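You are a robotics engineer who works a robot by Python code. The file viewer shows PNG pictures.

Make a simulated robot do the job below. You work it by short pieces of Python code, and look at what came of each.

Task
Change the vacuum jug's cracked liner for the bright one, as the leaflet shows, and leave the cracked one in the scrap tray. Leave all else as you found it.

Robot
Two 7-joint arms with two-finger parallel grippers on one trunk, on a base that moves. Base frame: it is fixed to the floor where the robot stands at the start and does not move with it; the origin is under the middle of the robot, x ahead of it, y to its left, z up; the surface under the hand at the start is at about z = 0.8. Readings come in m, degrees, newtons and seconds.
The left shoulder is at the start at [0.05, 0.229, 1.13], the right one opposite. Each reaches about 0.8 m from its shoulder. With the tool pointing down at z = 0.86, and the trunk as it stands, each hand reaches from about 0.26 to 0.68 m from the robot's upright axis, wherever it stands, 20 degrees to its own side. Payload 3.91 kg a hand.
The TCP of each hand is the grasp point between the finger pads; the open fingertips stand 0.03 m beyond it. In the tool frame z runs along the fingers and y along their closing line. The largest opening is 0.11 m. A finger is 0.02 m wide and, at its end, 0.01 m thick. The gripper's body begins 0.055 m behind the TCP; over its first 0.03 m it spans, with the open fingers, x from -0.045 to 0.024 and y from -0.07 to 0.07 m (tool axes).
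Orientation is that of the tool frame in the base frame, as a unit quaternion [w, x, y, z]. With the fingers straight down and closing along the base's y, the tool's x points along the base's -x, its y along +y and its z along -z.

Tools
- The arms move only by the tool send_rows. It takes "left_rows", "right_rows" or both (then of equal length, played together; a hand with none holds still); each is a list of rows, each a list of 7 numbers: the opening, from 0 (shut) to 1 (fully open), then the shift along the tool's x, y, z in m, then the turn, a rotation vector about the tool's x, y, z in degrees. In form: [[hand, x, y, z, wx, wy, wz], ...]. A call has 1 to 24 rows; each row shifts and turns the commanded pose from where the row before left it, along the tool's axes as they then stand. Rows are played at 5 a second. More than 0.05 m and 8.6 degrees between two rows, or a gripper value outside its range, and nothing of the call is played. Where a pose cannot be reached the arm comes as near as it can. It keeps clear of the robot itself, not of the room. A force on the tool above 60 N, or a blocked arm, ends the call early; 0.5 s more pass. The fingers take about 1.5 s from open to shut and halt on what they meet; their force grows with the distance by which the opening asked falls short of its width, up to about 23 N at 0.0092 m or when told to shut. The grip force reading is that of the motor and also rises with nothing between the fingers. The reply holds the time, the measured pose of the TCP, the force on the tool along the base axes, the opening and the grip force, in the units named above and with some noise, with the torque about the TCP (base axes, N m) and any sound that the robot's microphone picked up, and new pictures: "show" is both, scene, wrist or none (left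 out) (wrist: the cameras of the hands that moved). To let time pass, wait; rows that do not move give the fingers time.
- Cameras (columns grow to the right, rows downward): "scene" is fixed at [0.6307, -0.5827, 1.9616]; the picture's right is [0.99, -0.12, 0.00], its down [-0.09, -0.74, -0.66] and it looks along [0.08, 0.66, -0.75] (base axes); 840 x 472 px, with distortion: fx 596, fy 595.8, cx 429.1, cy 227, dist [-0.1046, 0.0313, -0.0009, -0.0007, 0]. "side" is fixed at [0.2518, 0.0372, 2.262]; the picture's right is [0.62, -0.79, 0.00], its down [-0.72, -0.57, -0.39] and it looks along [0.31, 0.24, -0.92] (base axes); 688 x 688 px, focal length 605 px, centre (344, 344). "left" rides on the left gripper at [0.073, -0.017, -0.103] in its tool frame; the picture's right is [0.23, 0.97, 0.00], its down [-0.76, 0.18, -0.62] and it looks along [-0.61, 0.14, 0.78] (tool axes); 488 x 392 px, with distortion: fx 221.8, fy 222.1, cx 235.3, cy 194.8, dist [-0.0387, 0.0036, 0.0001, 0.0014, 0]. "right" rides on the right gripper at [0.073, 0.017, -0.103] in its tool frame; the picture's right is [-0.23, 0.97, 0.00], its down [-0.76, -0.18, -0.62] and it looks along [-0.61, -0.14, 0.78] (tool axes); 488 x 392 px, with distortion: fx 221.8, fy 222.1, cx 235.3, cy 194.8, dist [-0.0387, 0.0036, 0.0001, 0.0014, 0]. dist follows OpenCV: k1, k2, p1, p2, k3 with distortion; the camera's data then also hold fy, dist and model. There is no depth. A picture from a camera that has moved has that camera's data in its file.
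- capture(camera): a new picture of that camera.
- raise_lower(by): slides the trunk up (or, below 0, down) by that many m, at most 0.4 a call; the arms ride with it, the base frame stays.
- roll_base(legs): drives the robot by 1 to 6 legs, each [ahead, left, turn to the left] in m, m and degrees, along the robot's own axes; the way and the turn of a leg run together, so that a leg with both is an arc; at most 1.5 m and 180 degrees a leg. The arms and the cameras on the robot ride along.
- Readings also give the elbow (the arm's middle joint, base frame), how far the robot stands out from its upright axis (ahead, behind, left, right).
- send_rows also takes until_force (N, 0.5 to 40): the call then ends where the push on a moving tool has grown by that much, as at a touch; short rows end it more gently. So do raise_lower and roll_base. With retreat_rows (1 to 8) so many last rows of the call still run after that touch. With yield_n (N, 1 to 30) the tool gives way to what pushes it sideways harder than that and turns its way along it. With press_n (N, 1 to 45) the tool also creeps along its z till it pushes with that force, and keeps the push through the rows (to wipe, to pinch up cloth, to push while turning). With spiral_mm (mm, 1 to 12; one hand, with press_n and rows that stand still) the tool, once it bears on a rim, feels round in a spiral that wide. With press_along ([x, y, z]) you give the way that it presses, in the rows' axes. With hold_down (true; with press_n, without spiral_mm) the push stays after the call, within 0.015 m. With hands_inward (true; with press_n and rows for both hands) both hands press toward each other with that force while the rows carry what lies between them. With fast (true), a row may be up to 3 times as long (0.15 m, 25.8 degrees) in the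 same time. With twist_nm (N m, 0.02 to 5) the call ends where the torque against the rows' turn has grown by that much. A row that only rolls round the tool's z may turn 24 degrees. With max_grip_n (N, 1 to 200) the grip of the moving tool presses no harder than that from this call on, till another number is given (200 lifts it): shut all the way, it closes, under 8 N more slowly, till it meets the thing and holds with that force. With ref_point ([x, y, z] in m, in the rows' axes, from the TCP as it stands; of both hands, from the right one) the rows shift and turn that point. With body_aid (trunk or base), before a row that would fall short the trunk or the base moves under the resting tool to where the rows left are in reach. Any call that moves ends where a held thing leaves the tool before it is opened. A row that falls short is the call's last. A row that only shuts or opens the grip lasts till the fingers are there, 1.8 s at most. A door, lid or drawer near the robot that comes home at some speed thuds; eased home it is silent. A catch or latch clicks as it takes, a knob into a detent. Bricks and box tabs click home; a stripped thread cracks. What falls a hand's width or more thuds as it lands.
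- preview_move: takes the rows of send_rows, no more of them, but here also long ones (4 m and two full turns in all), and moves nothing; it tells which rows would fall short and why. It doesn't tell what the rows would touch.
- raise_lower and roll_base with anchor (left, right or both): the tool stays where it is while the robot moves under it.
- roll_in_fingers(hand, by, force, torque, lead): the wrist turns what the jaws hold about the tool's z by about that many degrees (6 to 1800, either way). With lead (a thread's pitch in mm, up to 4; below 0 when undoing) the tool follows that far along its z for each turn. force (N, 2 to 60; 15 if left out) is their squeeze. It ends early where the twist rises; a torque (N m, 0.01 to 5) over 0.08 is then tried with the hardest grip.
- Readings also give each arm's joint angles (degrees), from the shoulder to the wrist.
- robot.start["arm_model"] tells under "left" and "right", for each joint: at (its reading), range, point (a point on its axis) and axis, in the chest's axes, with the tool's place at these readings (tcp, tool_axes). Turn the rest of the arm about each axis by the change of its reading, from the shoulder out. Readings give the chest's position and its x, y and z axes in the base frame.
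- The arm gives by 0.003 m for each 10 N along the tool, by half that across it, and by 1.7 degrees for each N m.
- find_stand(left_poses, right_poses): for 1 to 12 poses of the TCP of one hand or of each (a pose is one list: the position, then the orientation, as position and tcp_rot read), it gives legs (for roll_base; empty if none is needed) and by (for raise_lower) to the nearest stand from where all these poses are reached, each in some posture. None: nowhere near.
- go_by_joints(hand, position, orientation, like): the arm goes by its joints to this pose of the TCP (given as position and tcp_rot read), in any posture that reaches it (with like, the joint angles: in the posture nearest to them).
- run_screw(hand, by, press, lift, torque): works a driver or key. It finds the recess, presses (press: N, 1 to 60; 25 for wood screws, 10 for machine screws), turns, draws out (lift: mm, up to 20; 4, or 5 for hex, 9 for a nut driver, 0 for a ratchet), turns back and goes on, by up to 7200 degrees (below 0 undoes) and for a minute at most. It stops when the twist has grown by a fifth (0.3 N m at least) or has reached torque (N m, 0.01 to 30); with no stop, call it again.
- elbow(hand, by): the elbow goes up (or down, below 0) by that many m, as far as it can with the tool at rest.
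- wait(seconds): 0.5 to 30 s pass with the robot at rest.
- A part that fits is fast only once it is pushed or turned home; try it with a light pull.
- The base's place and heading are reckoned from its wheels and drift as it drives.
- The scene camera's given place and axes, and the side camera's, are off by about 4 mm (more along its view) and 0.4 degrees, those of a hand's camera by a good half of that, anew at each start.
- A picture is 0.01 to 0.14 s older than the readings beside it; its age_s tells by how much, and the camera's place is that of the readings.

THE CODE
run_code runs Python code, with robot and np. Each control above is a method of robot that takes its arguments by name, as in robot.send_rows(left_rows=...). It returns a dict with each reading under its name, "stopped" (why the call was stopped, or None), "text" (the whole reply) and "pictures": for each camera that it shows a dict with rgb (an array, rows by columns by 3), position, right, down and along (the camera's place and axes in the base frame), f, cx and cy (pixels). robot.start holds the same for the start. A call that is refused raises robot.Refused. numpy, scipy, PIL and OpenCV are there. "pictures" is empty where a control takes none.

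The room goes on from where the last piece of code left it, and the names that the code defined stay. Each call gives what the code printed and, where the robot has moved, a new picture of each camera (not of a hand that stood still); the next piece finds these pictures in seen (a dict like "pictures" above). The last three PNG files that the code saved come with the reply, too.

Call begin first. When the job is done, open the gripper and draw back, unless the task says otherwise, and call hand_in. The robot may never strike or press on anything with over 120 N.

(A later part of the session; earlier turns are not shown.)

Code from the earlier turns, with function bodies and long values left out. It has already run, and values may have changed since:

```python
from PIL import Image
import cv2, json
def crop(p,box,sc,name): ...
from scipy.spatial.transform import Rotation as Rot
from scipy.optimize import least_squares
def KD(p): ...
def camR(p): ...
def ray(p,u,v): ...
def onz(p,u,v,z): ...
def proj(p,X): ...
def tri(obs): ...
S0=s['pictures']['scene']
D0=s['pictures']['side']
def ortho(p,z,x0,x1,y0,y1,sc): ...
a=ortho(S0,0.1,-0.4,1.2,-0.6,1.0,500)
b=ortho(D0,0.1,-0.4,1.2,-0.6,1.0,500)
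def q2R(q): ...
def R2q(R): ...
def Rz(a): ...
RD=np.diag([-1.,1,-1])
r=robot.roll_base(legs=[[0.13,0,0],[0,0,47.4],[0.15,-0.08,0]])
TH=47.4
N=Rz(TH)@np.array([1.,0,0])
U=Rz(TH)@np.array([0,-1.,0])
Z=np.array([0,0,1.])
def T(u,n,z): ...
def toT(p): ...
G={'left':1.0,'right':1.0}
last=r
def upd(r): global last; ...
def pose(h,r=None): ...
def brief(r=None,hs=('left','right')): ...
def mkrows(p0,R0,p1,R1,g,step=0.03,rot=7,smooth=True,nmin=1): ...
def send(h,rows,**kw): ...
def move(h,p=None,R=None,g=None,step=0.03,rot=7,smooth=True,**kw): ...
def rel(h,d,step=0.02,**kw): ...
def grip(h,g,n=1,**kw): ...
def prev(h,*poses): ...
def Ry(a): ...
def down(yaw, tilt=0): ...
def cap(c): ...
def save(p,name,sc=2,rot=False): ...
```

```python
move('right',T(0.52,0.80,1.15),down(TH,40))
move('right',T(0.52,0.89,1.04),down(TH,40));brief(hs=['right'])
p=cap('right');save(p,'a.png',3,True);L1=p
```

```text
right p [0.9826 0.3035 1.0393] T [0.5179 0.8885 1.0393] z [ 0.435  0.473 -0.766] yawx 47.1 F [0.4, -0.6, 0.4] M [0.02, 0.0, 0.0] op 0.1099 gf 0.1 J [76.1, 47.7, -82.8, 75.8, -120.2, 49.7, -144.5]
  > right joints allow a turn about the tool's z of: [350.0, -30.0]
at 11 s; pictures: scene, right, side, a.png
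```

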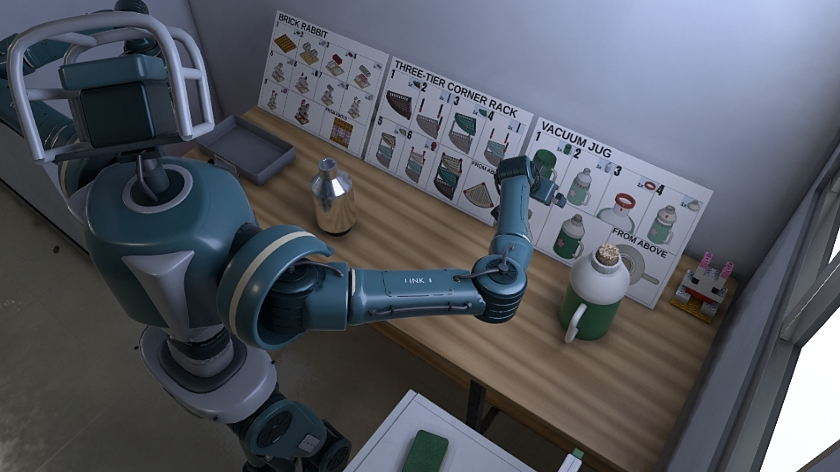

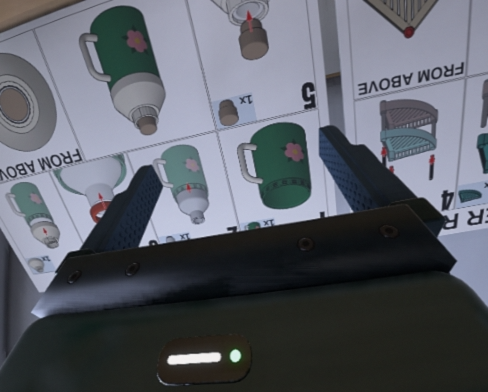

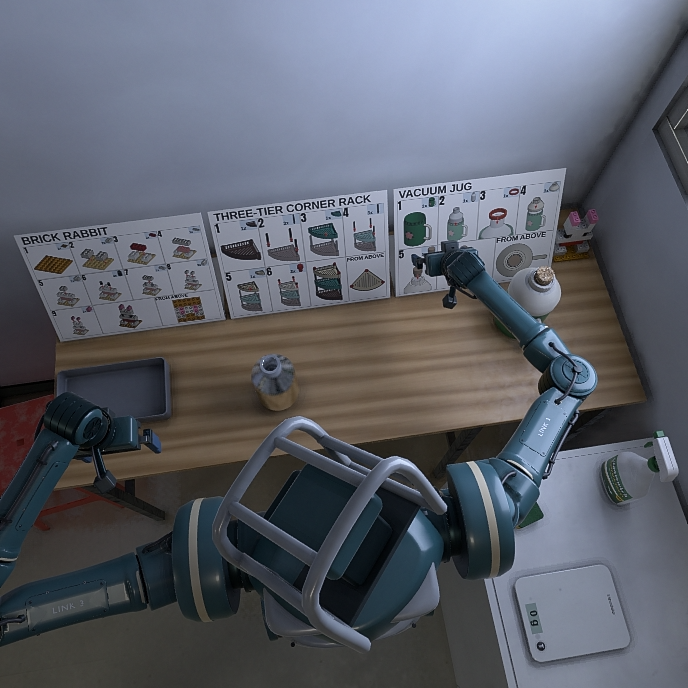

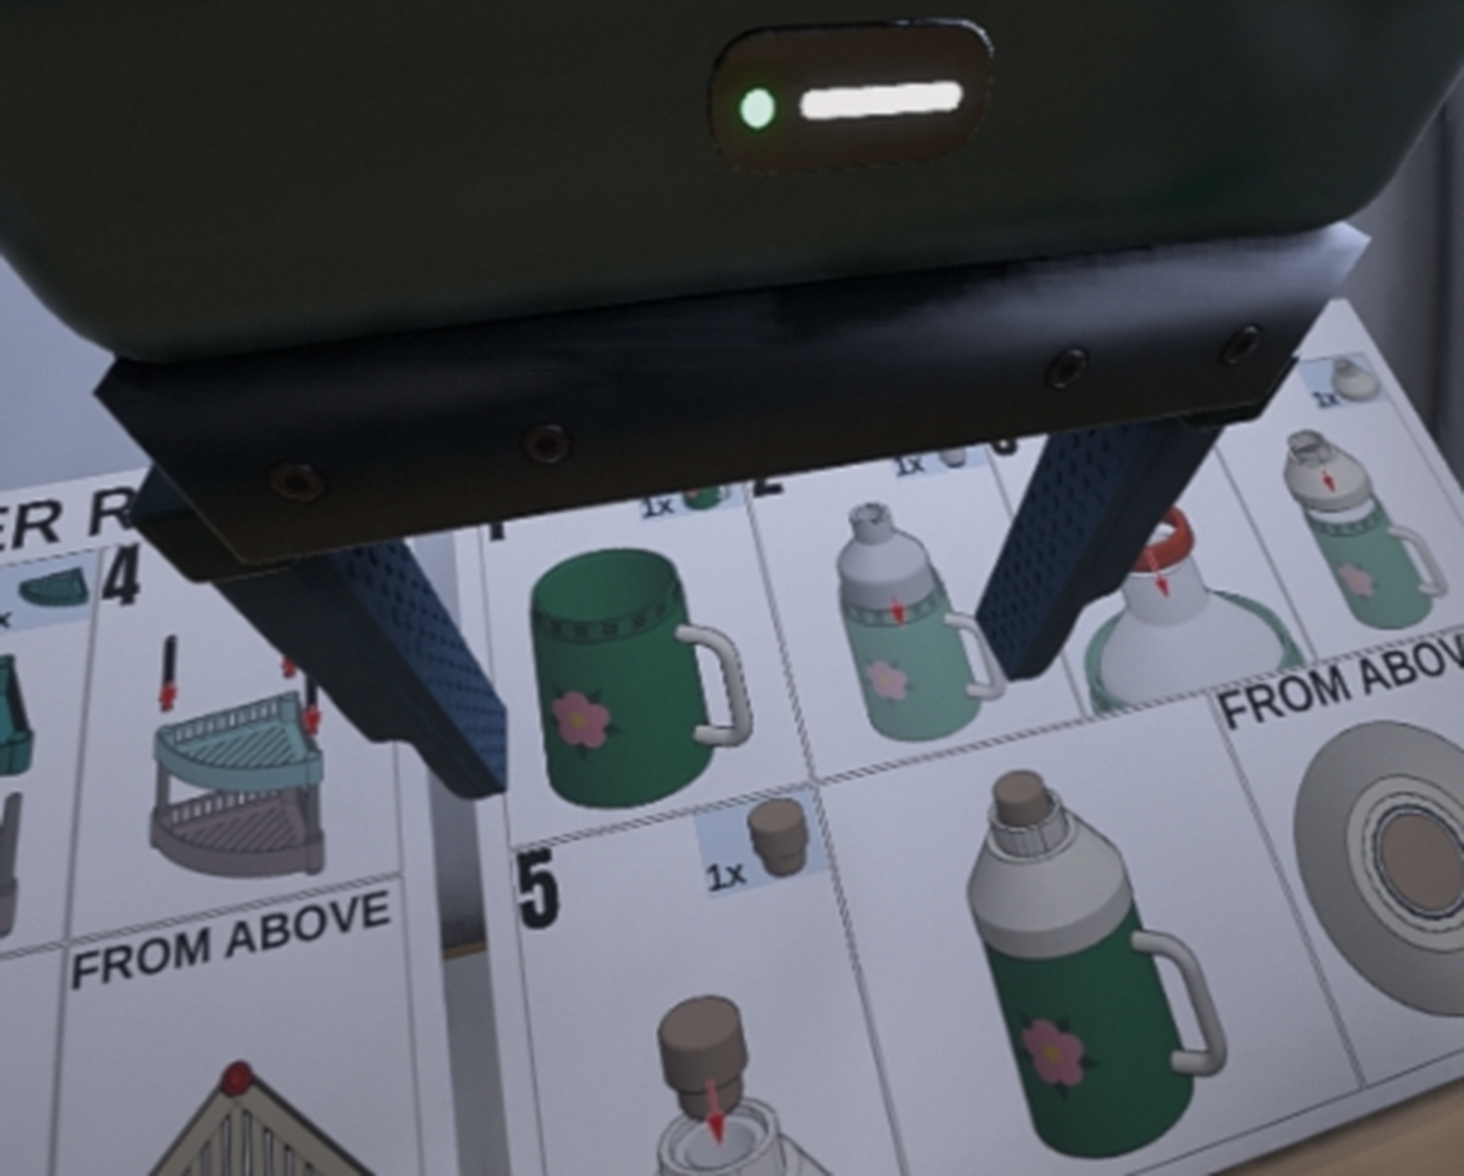

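```python
move('right',T(0.52,0.90,1.12),down(TH,40))
move('right',T(0.56,0.94,1.12),down(TH-22,42));brief(hs=['right'])
p=cap('right');save(p,'a.png',3,True);L2=p
move('right',T(0.50,0.80,1.18),down(TH-10,25))
move('right',T(0.58,0.68,1.12),down(TH-45,15));brief(hs=['right'])
p=cap('right');save(p,'b.png',3,True);J1=p
```

```text
right p [1.0492 0.3154 1.1173] T [0.5588 0.9423 1.1173] z [ 0.606  0.284 -0.743] yawx 25.5 F [0.5, 0.4, 0.3] M [0.02, 0.03, 0.02] op 0.1099 gf 0.0 J [85.5, 36.7, -82.2, 57.2, -125.5, 61.6, -132.5]
  > right joints allow a turn about the tool's z of: [320.0, -40.0]
right p [0.8848 0.1078 1.1197] T [0.5783 0.6783 1.1197] z [ 0.254  0.011 -0.967] yawx 2.3 F [-0.4, -0.3, -0.1] M [0.01, -0.02, 0.0] op 0.1099 gf 0.1 J [85.6, 71.2, -77.9, 108.2, -103.4, 95.2, -101.2]
  > right joints allow a turn about the tool's z of: [270.0, -70.0]
at 18 s; pictures: scene, right, side, a.png, b.png
```

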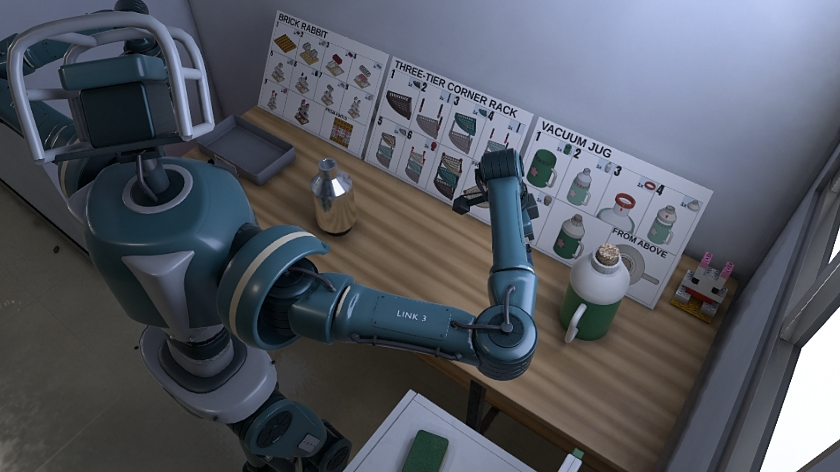

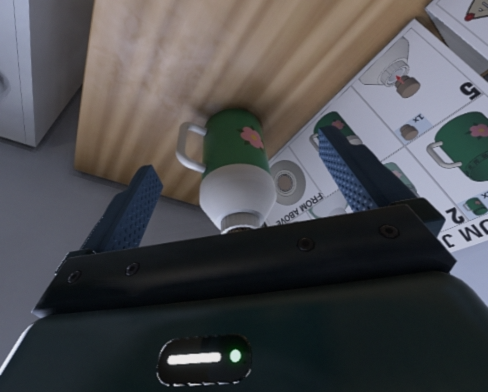

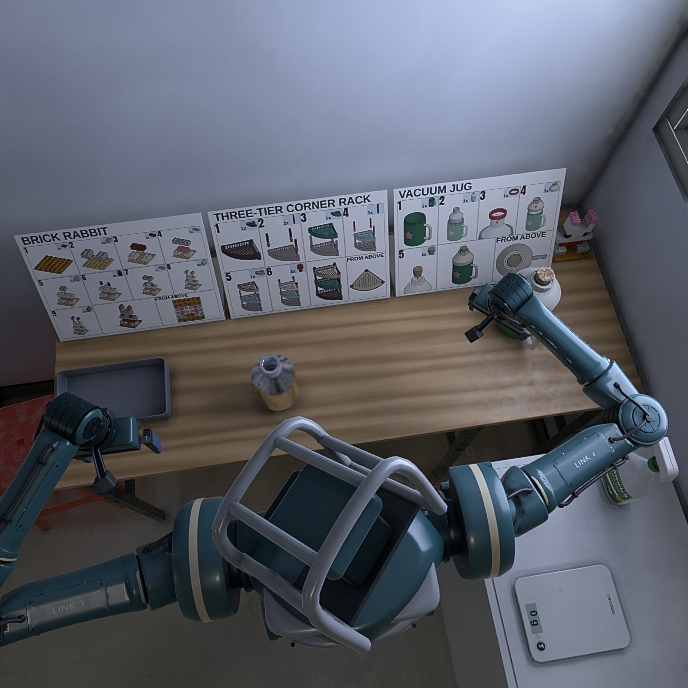

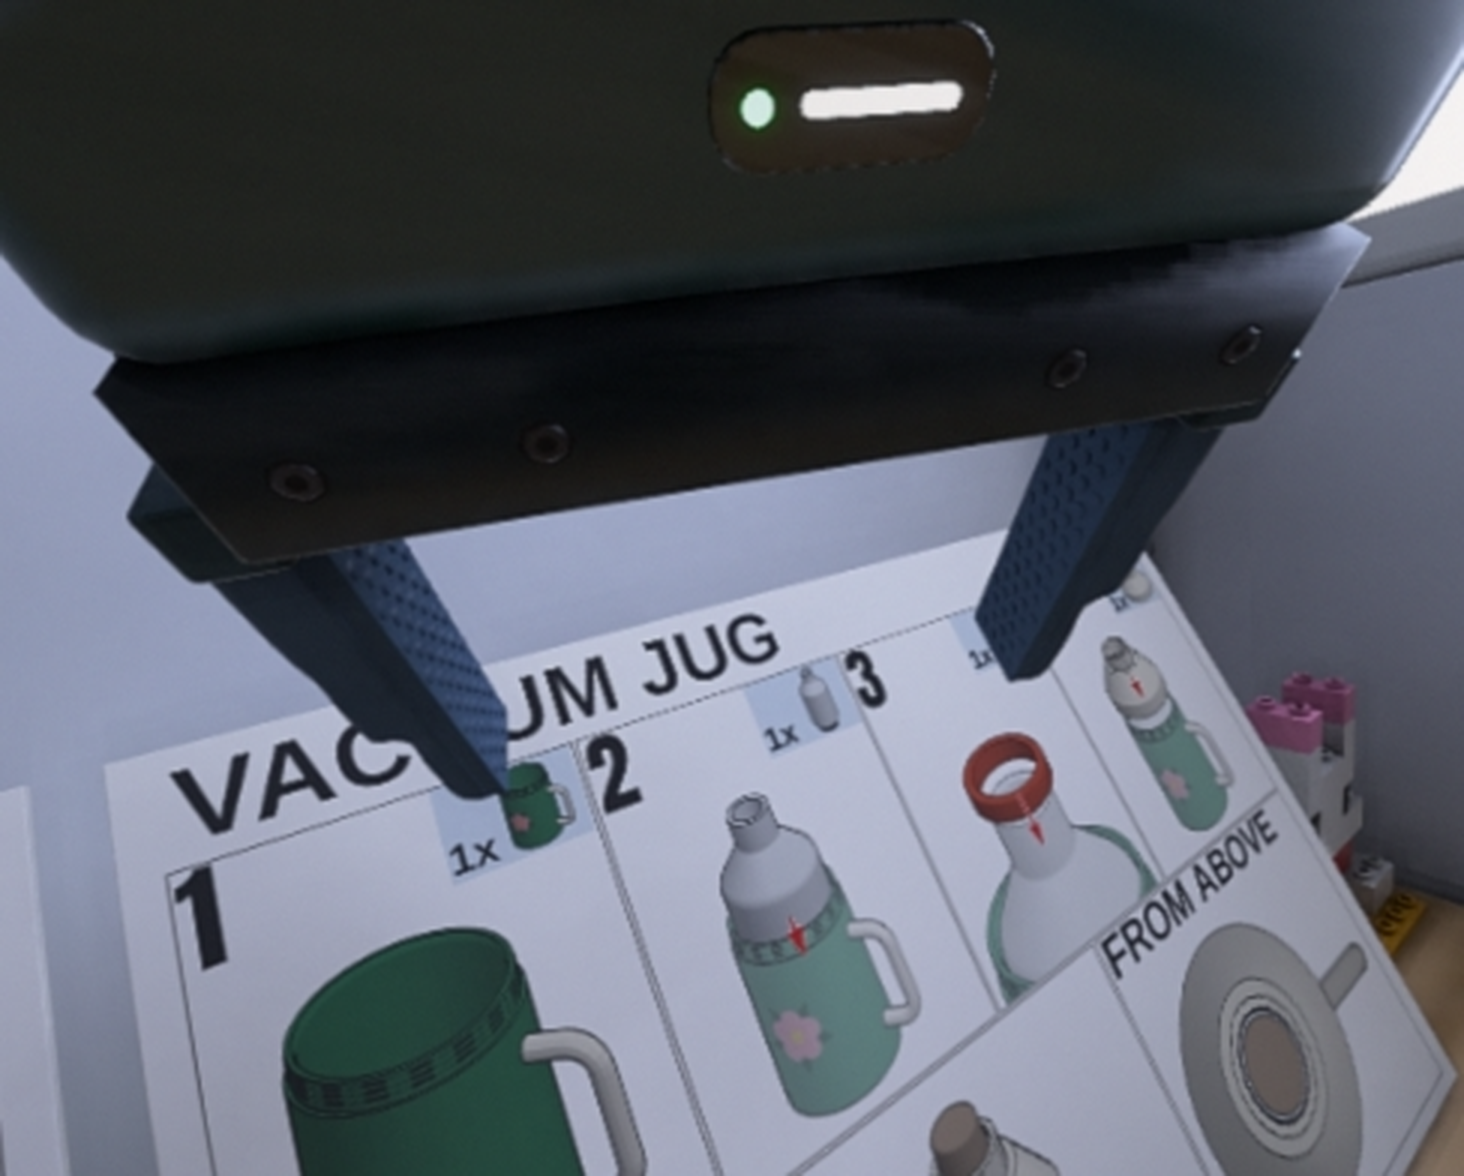

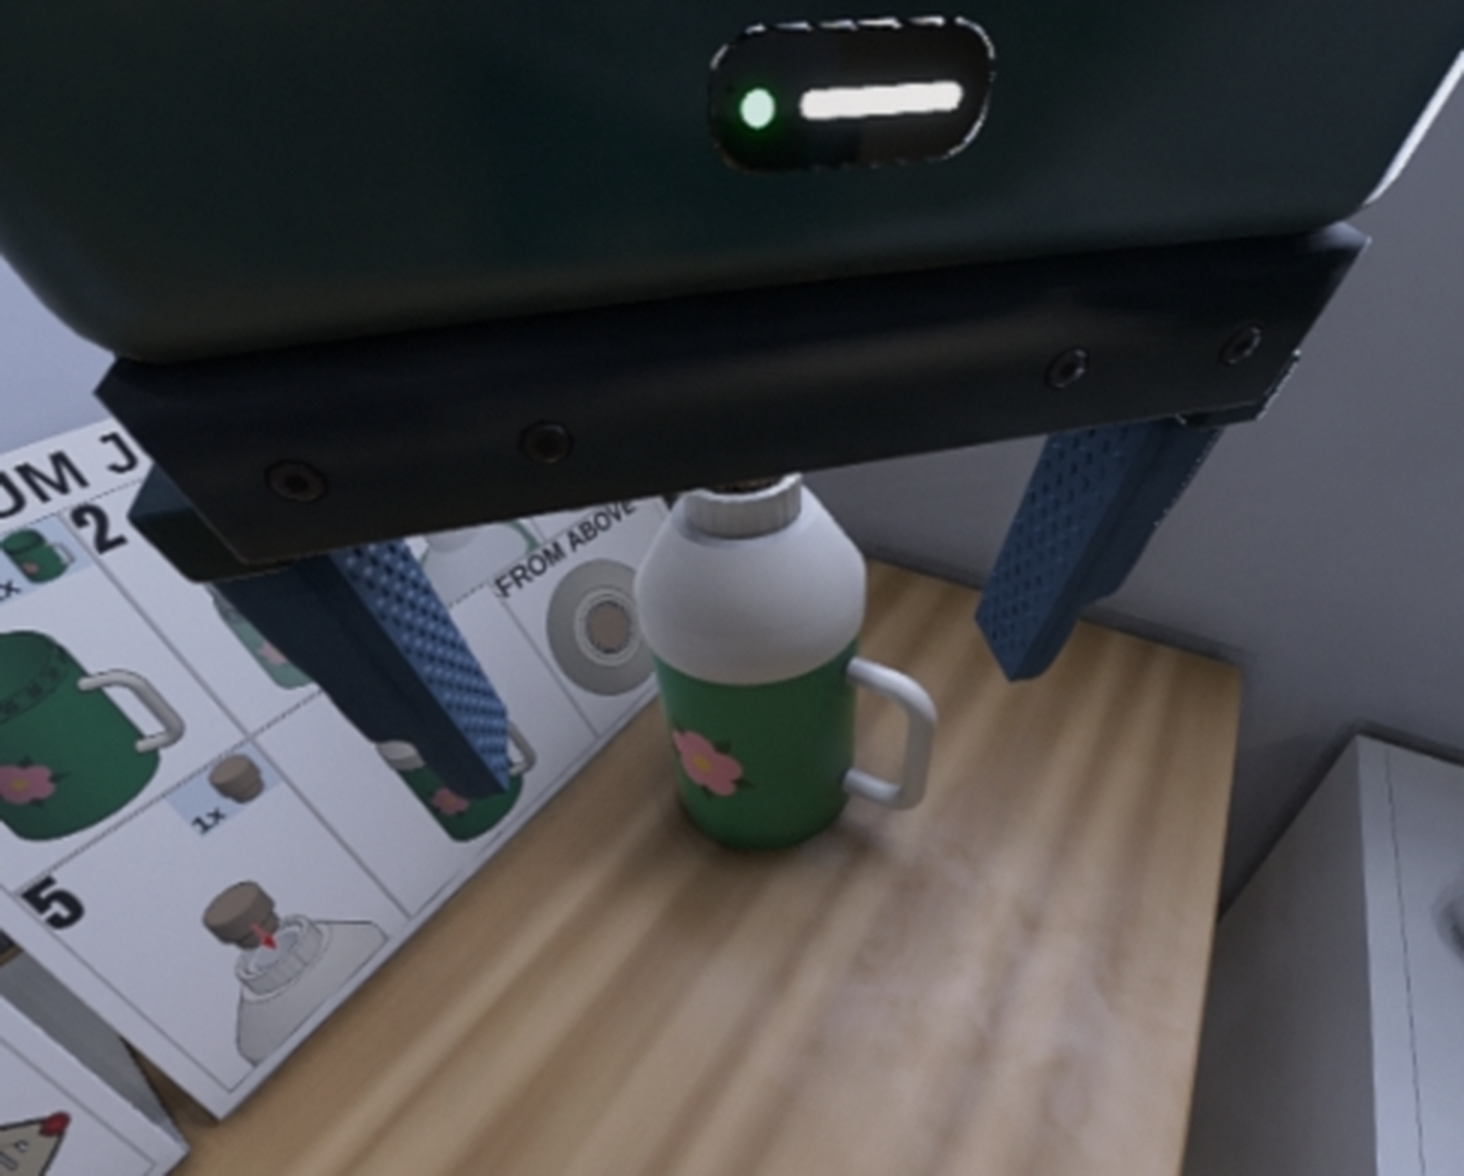

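```python
move('right',T(0.65,0.74,1.15),down(TH-45,25))
J2=cap('right')
move('right',[1.07,0.105,1.15],down(TH-45,0));brief(hs=['right'])
J3=cap('right')
move('right',[1.07,0.105,1.15],down(TH+30,0));brief(hs=['right'])
J4=cap('right')
save(J2,'a.png',3);save(J3,'b.png',3);save(J4,'c.png',3)
```

```text
right p [1.07   0.1057 1.1472] T [0.7161 0.8021 1.1472] z [-0.006  0.002 -1.   ] yawx 2.2 F [0.2, -0.3, -1.1] M [0.01, -0.02, -0.03] op 0.1099 gf 0.1 J [95.3, 35.8, -78.0, 15.0, -103.3, 98.3, -157.8]
  > right joints allow a turn about the tool's z of: [330.0, -10.0]
right p [1.0674 0.1063 1.149 ] T [0.7138 0.8007 1.149 ] z [ 0.002  0.002 -1.   ] yawx 19.2 F [-0.1, 1.0, 0.5] M [0.01, 0.0, 0.0] op 0.1099 gf 0.1 J [99.3, 38.5, -99.3, 20.9, -84.1, 95.3, -171.4]
  > right hand out of reach, approached as far as the arm can: row 4 (row 4: joint 7 at its end (1 is at the shoulder); short by 0.002 m and 3.0 degrees)
  > right joints allow a turn about the tool's z of: [340.0, 0.0]
at 23 s; pictures: scene, right, side, a.png, b.png, c.png
```

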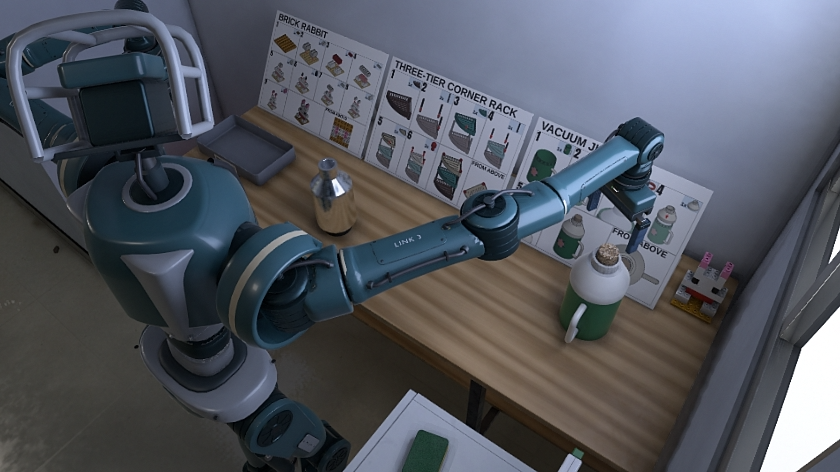

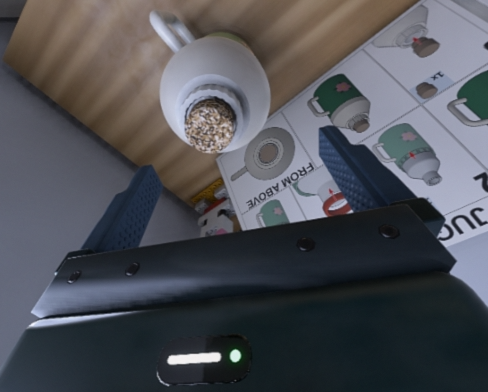

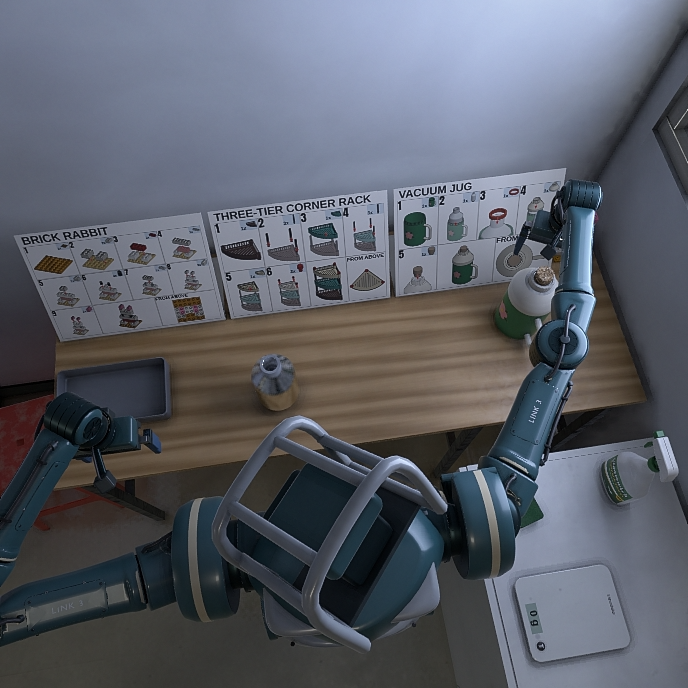

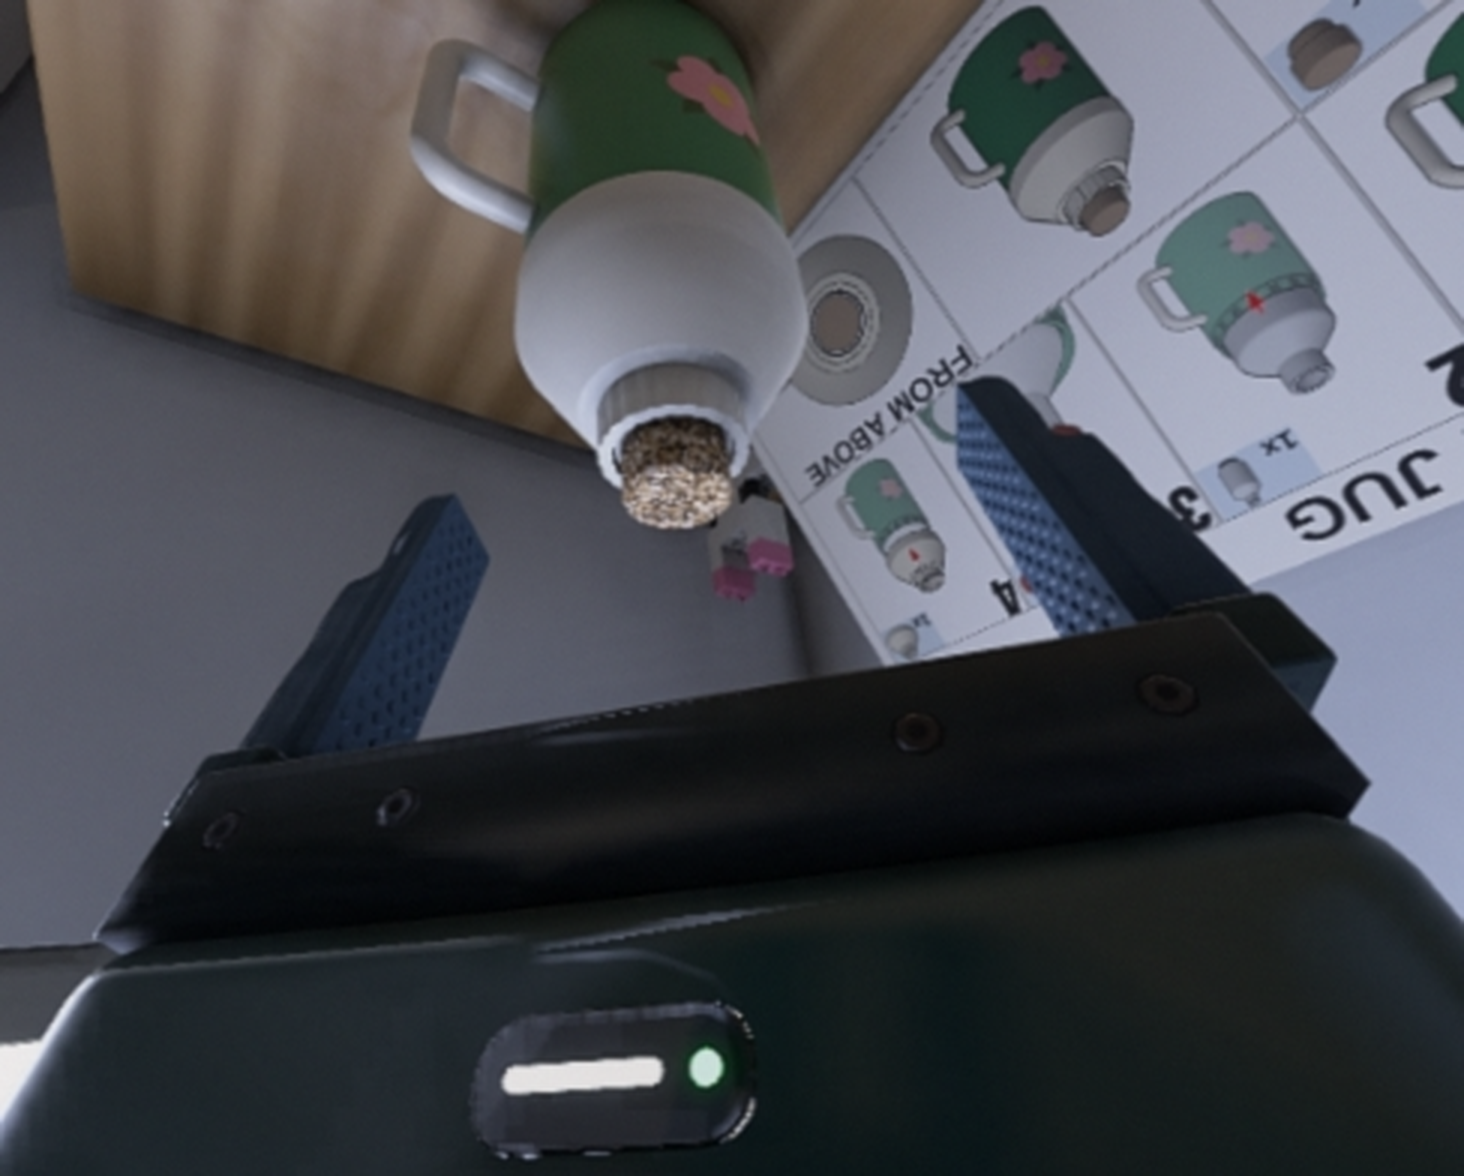

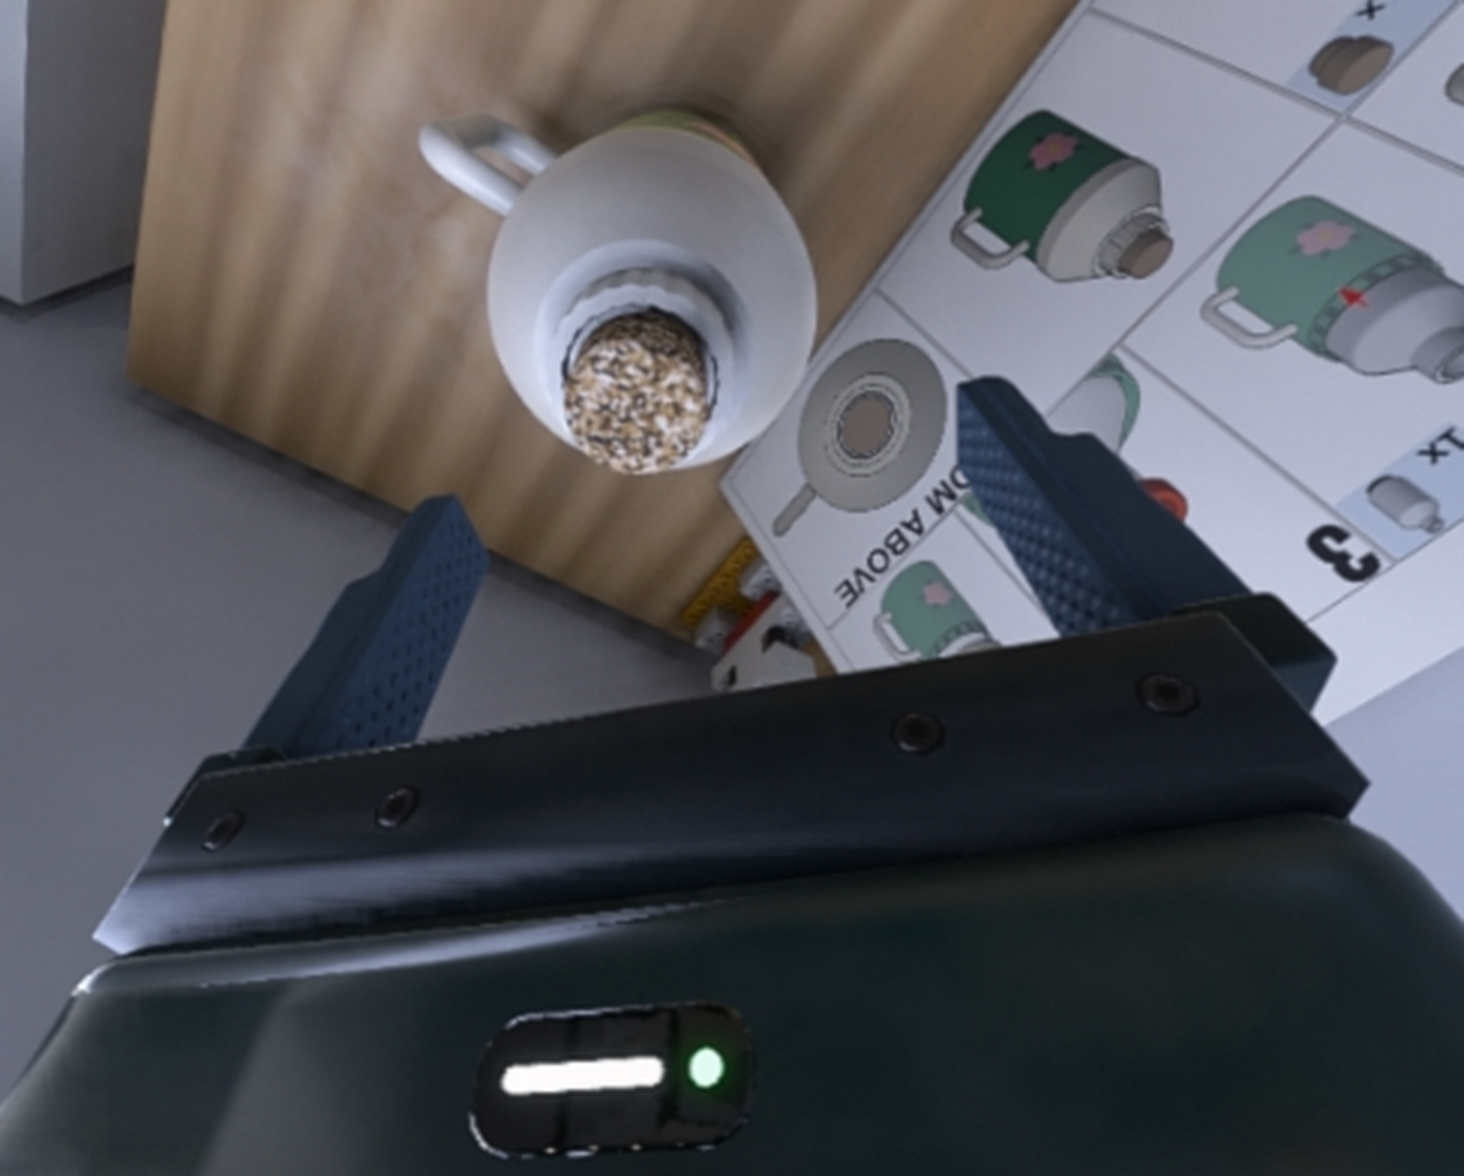

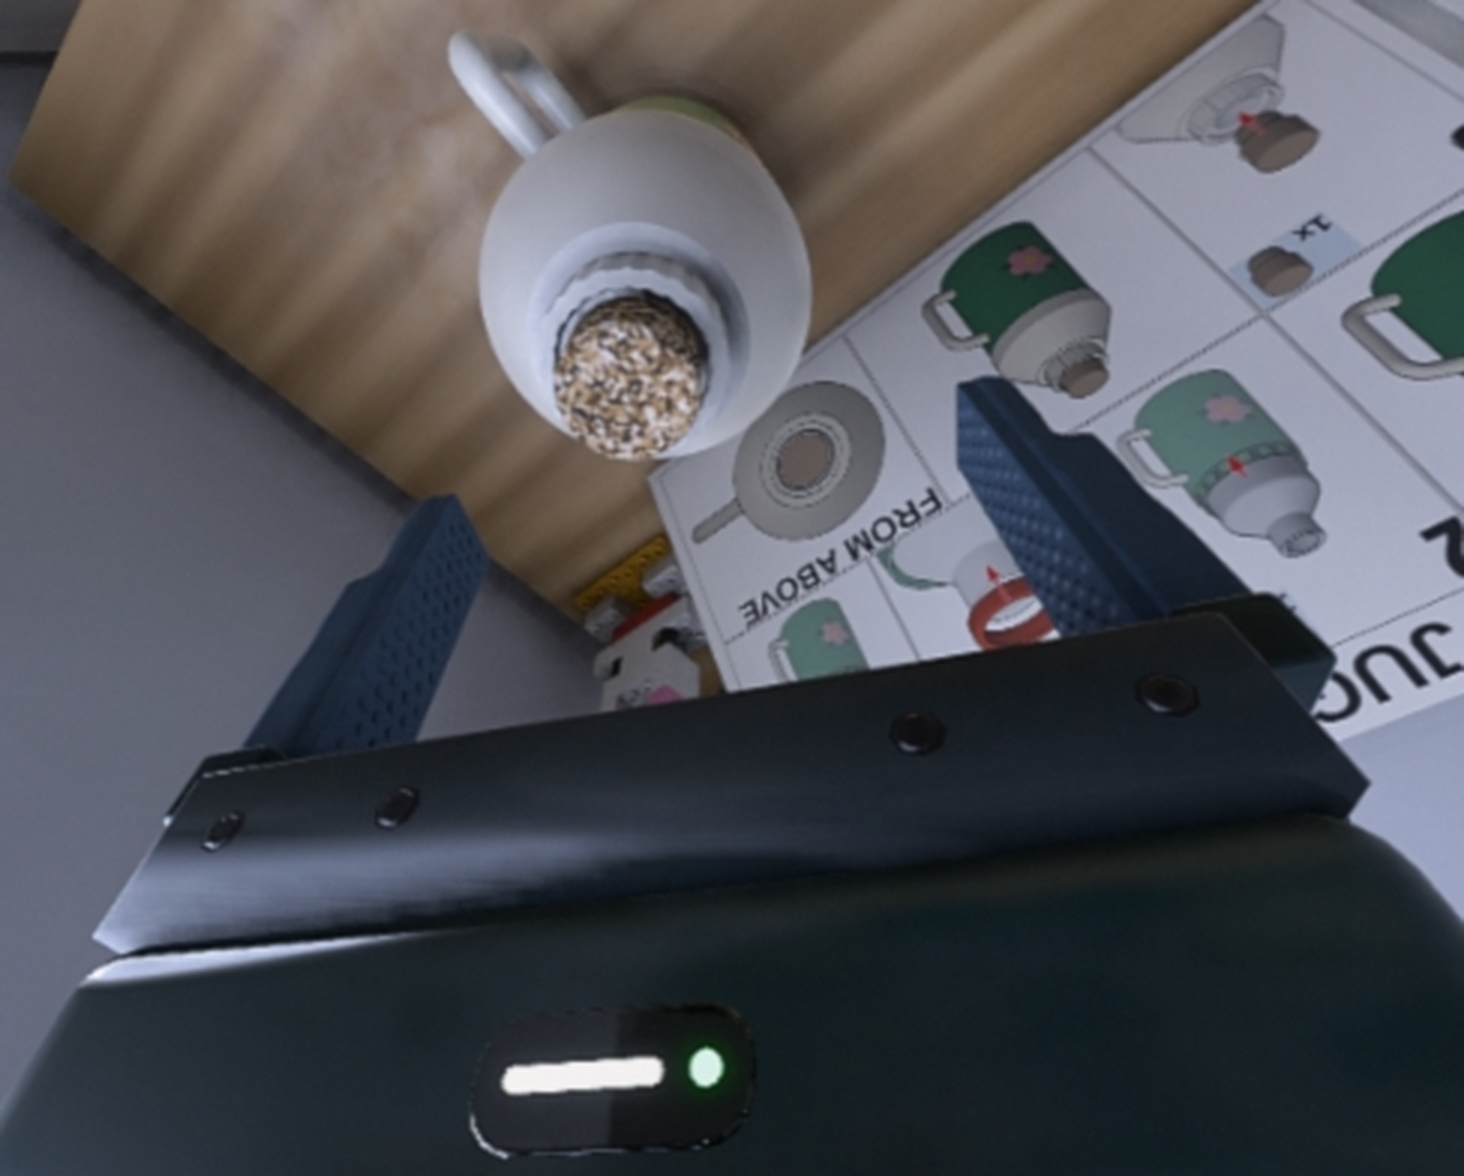

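```python
def px(pts,sc=3,off=(0,0)): return [((x+0.5)/sc-0.5+off[0],(y+0.5)/sc-0.5+off[1]) for x,y in pts]
def circ(c,z,r,n=180):
    a=np.linspace(0,2*np.pi,n);return np.stack([c[0]+r*np.cos(a),c[1]+r*np.sin(a),np.full(n,z)],1)
def cres(p,pts,c,z,r):
    out=[]
    for u,v in pts:
        X=onz(p,u,v,z);e=X[:2]-np.array(c[:2]);d=np.linalg.norm(e)
        Y=np.r_[np.array(c[:2])+e/d*r,z]
        t=np.r_[-e[1],e[0],0]/d*1e-3
        a,b=proj(p,[Y,Y+t]);tt=(b-a)/np.linalg.norm(b-a)
        out.append((u-a[0])*tt[1]-(v-a[1])*tt[0])
    return out
def fitc(groups,c0,zr0):
    def f(x):
        o=[]
        for i,g in enumerate(groups):
            for p,pts in g: o+=cres(p,pts,x[:2],x[2+2*i],x[3+2*i])
        return o
    s_=least_squares(f,np.r_[c0,np.ravel(zr0)],x_scale=0.01)
    print('c',s_.x[:2],'z,r',s_.x[2:].reshape(-1,2).tolist().__repr__() if 0 else s_.x[2:].reshape(-1,2),'rms',np.sqrt(np.mean(s_.fun**2)))
    return s_.x
def over(p,circs,name=None,sc=3,box=None,pts=()):
    im=p['rgb'];box=box or (0,0,im.shape[1],im.shape[0])
    im=cv2.resize(im[box[1]:box[3],box[0]:box[2]],None,fx=sc,fy=sc,interpolation=cv2.INTER_CUBIC)
    for c,z,r in circs:
        uv=(proj(p,circ(c,z,r,60))-box[:2]+0.5)*sc-0.5
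        for a in uv: cv2.circle(im,(int(round(a[0])),int(round(a[1]))),1,(255,255,0),-1)
    for X in pts:
        a=((proj(p,X)-box[:2]+0.5)*sc-0.5)[0];cv2.drawMarker(im,(int(a[0]),int(a[1])),(0,255,255),0,10,1)
    if name: Image.fromarray(im).save(name)
    return im
cork=[(J2,px([(623,497),(733,494),(680,529),(678,465)])),(J3,px([(564,402),(710,398),(637,474),(585,452),(690,450)])),(J4,px([(555,388),(703,385),(630,461),(577,440),(683,437)]))]
coltop=[(J2,px([(598,455),(750,442),(672,404),(620,418),(725,412)])),(J3,px([(640,286),(585,302),(705,308),(555,345)])),(J4,px([(630,268),(575,287),(695,290)])),(J1,px([(745,501),(690,495),(800,482)]))]
colbot=[(J2,px([(672,363),(620,377),(725,372)])),(J1,px([(745,535),(700,526),(785,524)])),(J3,px([(645,268)])),(J4,px([(635,252)]))]
shlow=[(J2,px([(655,171),(570,197),(740,192)])),(J1,px([(750,684),(680,671),(830,661)])),(J3,px([(660,126)])),(J4,px([(650,110)]))]
shw=[(J3,px([(488,300),(817,305),(530,415),(775,415)])),(J4,px([(480,280),(812,290),(520,398),(770,405)])),(J2,px([(516,320),(808,320)])),(J1,px([(636,595),(866,583)]))]
bot=[(J1,px([(765,850),(700,830),(825,822)]))]
x=fitc([cork,coltop,colbot,shlow,shw],[1.07,0.105],[(1.066,0.018),(1.045,0.027),(1.03,0.027),(0.96,0.06),(0.985,0.06)])
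cs=[(x[:2],x[2+2*i],x[3+2*i]) for i in range(5)]+[(x[:2],0.81,0.054)]
Image.fromarray(np.hstack([over(J2,cs,sc=4,box=(130,0,290,190)),over(J3,cs,sc=4,box=(130,0,290,190)),over(J1,cs,sc=4,box=(160,80,320,270))])).save('a.png')
Image.fromarray(np.hstack([over(S0,cs,sc=7,box=(540,230,660,350)),over(D0,cs,sc=7,box=(475,245,595,365))])).save('b.png')
```

```text
c [1.102  0.0801] z,r [[1.0293 0.0253]
 [0.9677 0.0479]
 [0.9485 0.0415]
 [0.9804 0.0932]
 [0.9335 0.0771]] rms 7.6131396074426805
at 23 s; pictures: a.png, b.png
```

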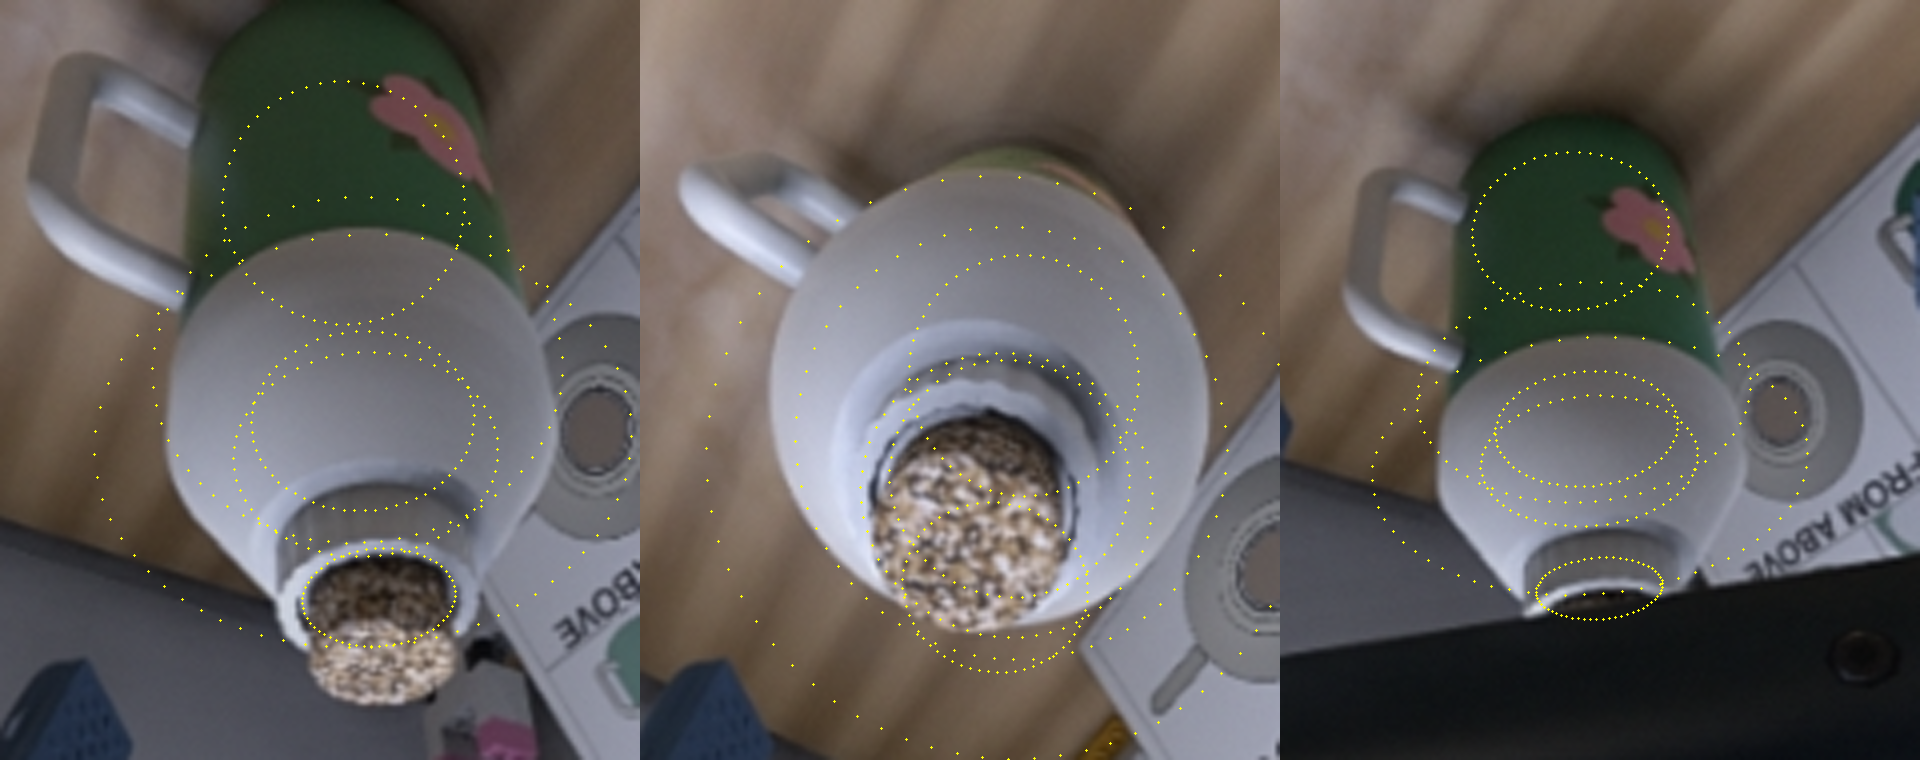

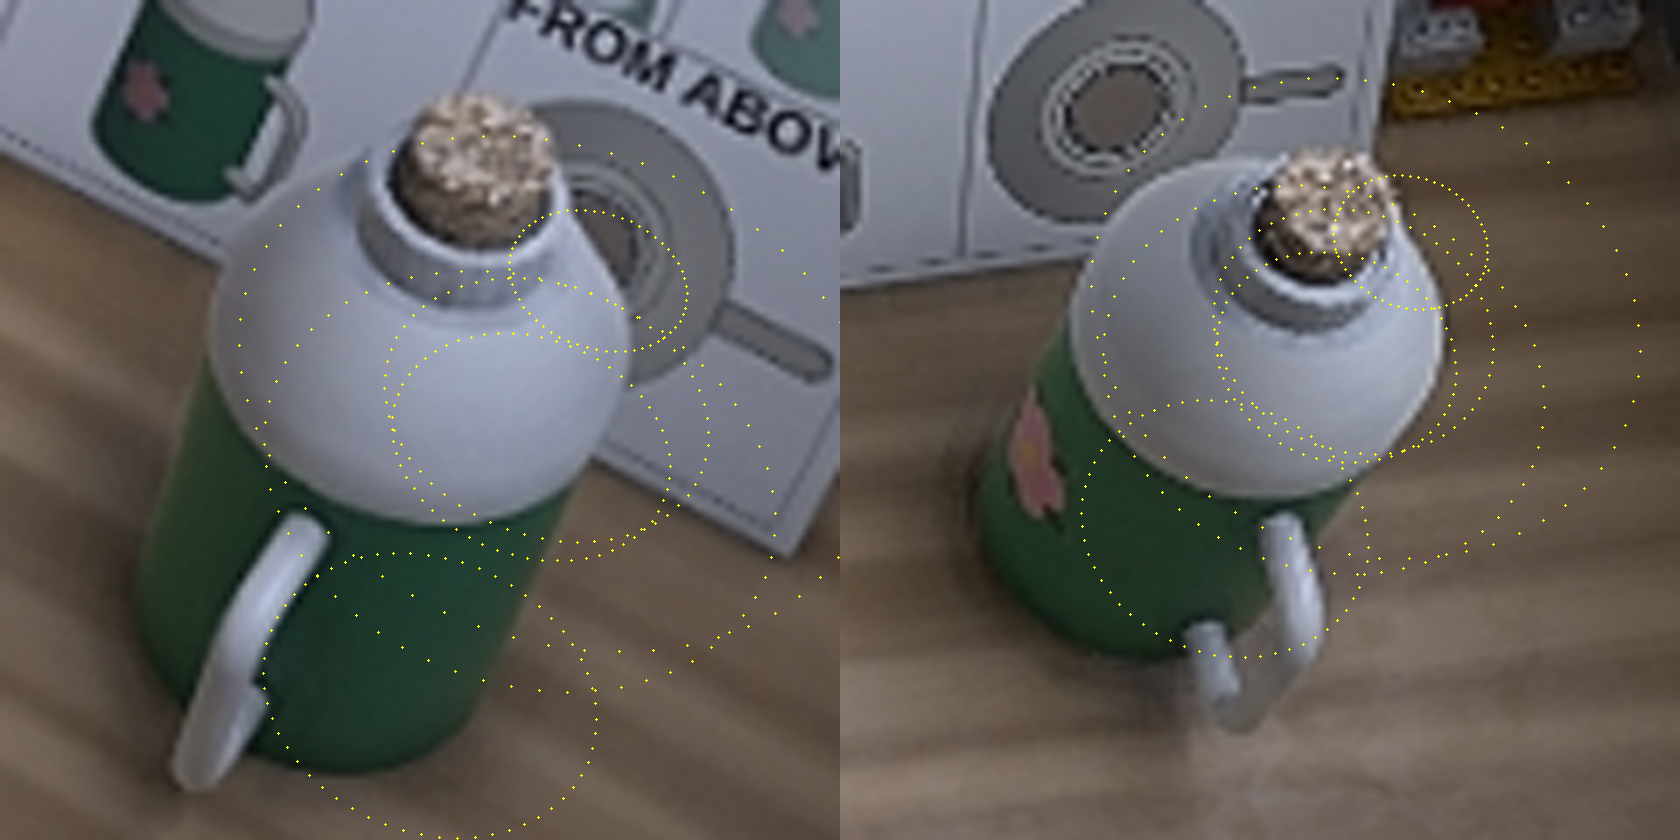

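```python
def unrot(g): return [(p,[(487-u,391-v) for u,v in pts]) if p is J1 else (p,pts) for p,pts in g]
gs=[unrot(g) for g in [cork,coltop,colbot,shlow,shw]]
x=fitc(gs,[1.07,0.105],[(1.066,0.018),(1.045,0.027),(1.03,0.027),(0.96,0.06),(0.985,0.06)])
cs=[(x[:2],x[2+2*i],x[3+2*i]) for i in range(5)]+[(x[:2],0.81,0.06)]
Image.fromarray(np.hstack([over(J2,cs,sc=4,box=(130,0,290,190)),over(J3,cs,sc=4,box=(130,0,290,190)),over(J1,cs,sc=4,box=(160,80,320,270))])).save('a.png')
Image.fromarray(np.hstack([over(S0,cs,sc=7,box=(540,230,660,350)),over(D0,cs,sc=7,box=(475,245,595,365))])).save('b.png')
```

```text
c [1.0678 0.0857] z,r [[1.0793 0.0201]
 [1.0582 0.0273]
 [1.0242 0.0215]
 [0.9791 0.0593]
 [1.0048 0.0595]] rms 1.6043493637533062
at 23 s; pictures: a.png, b.png
```

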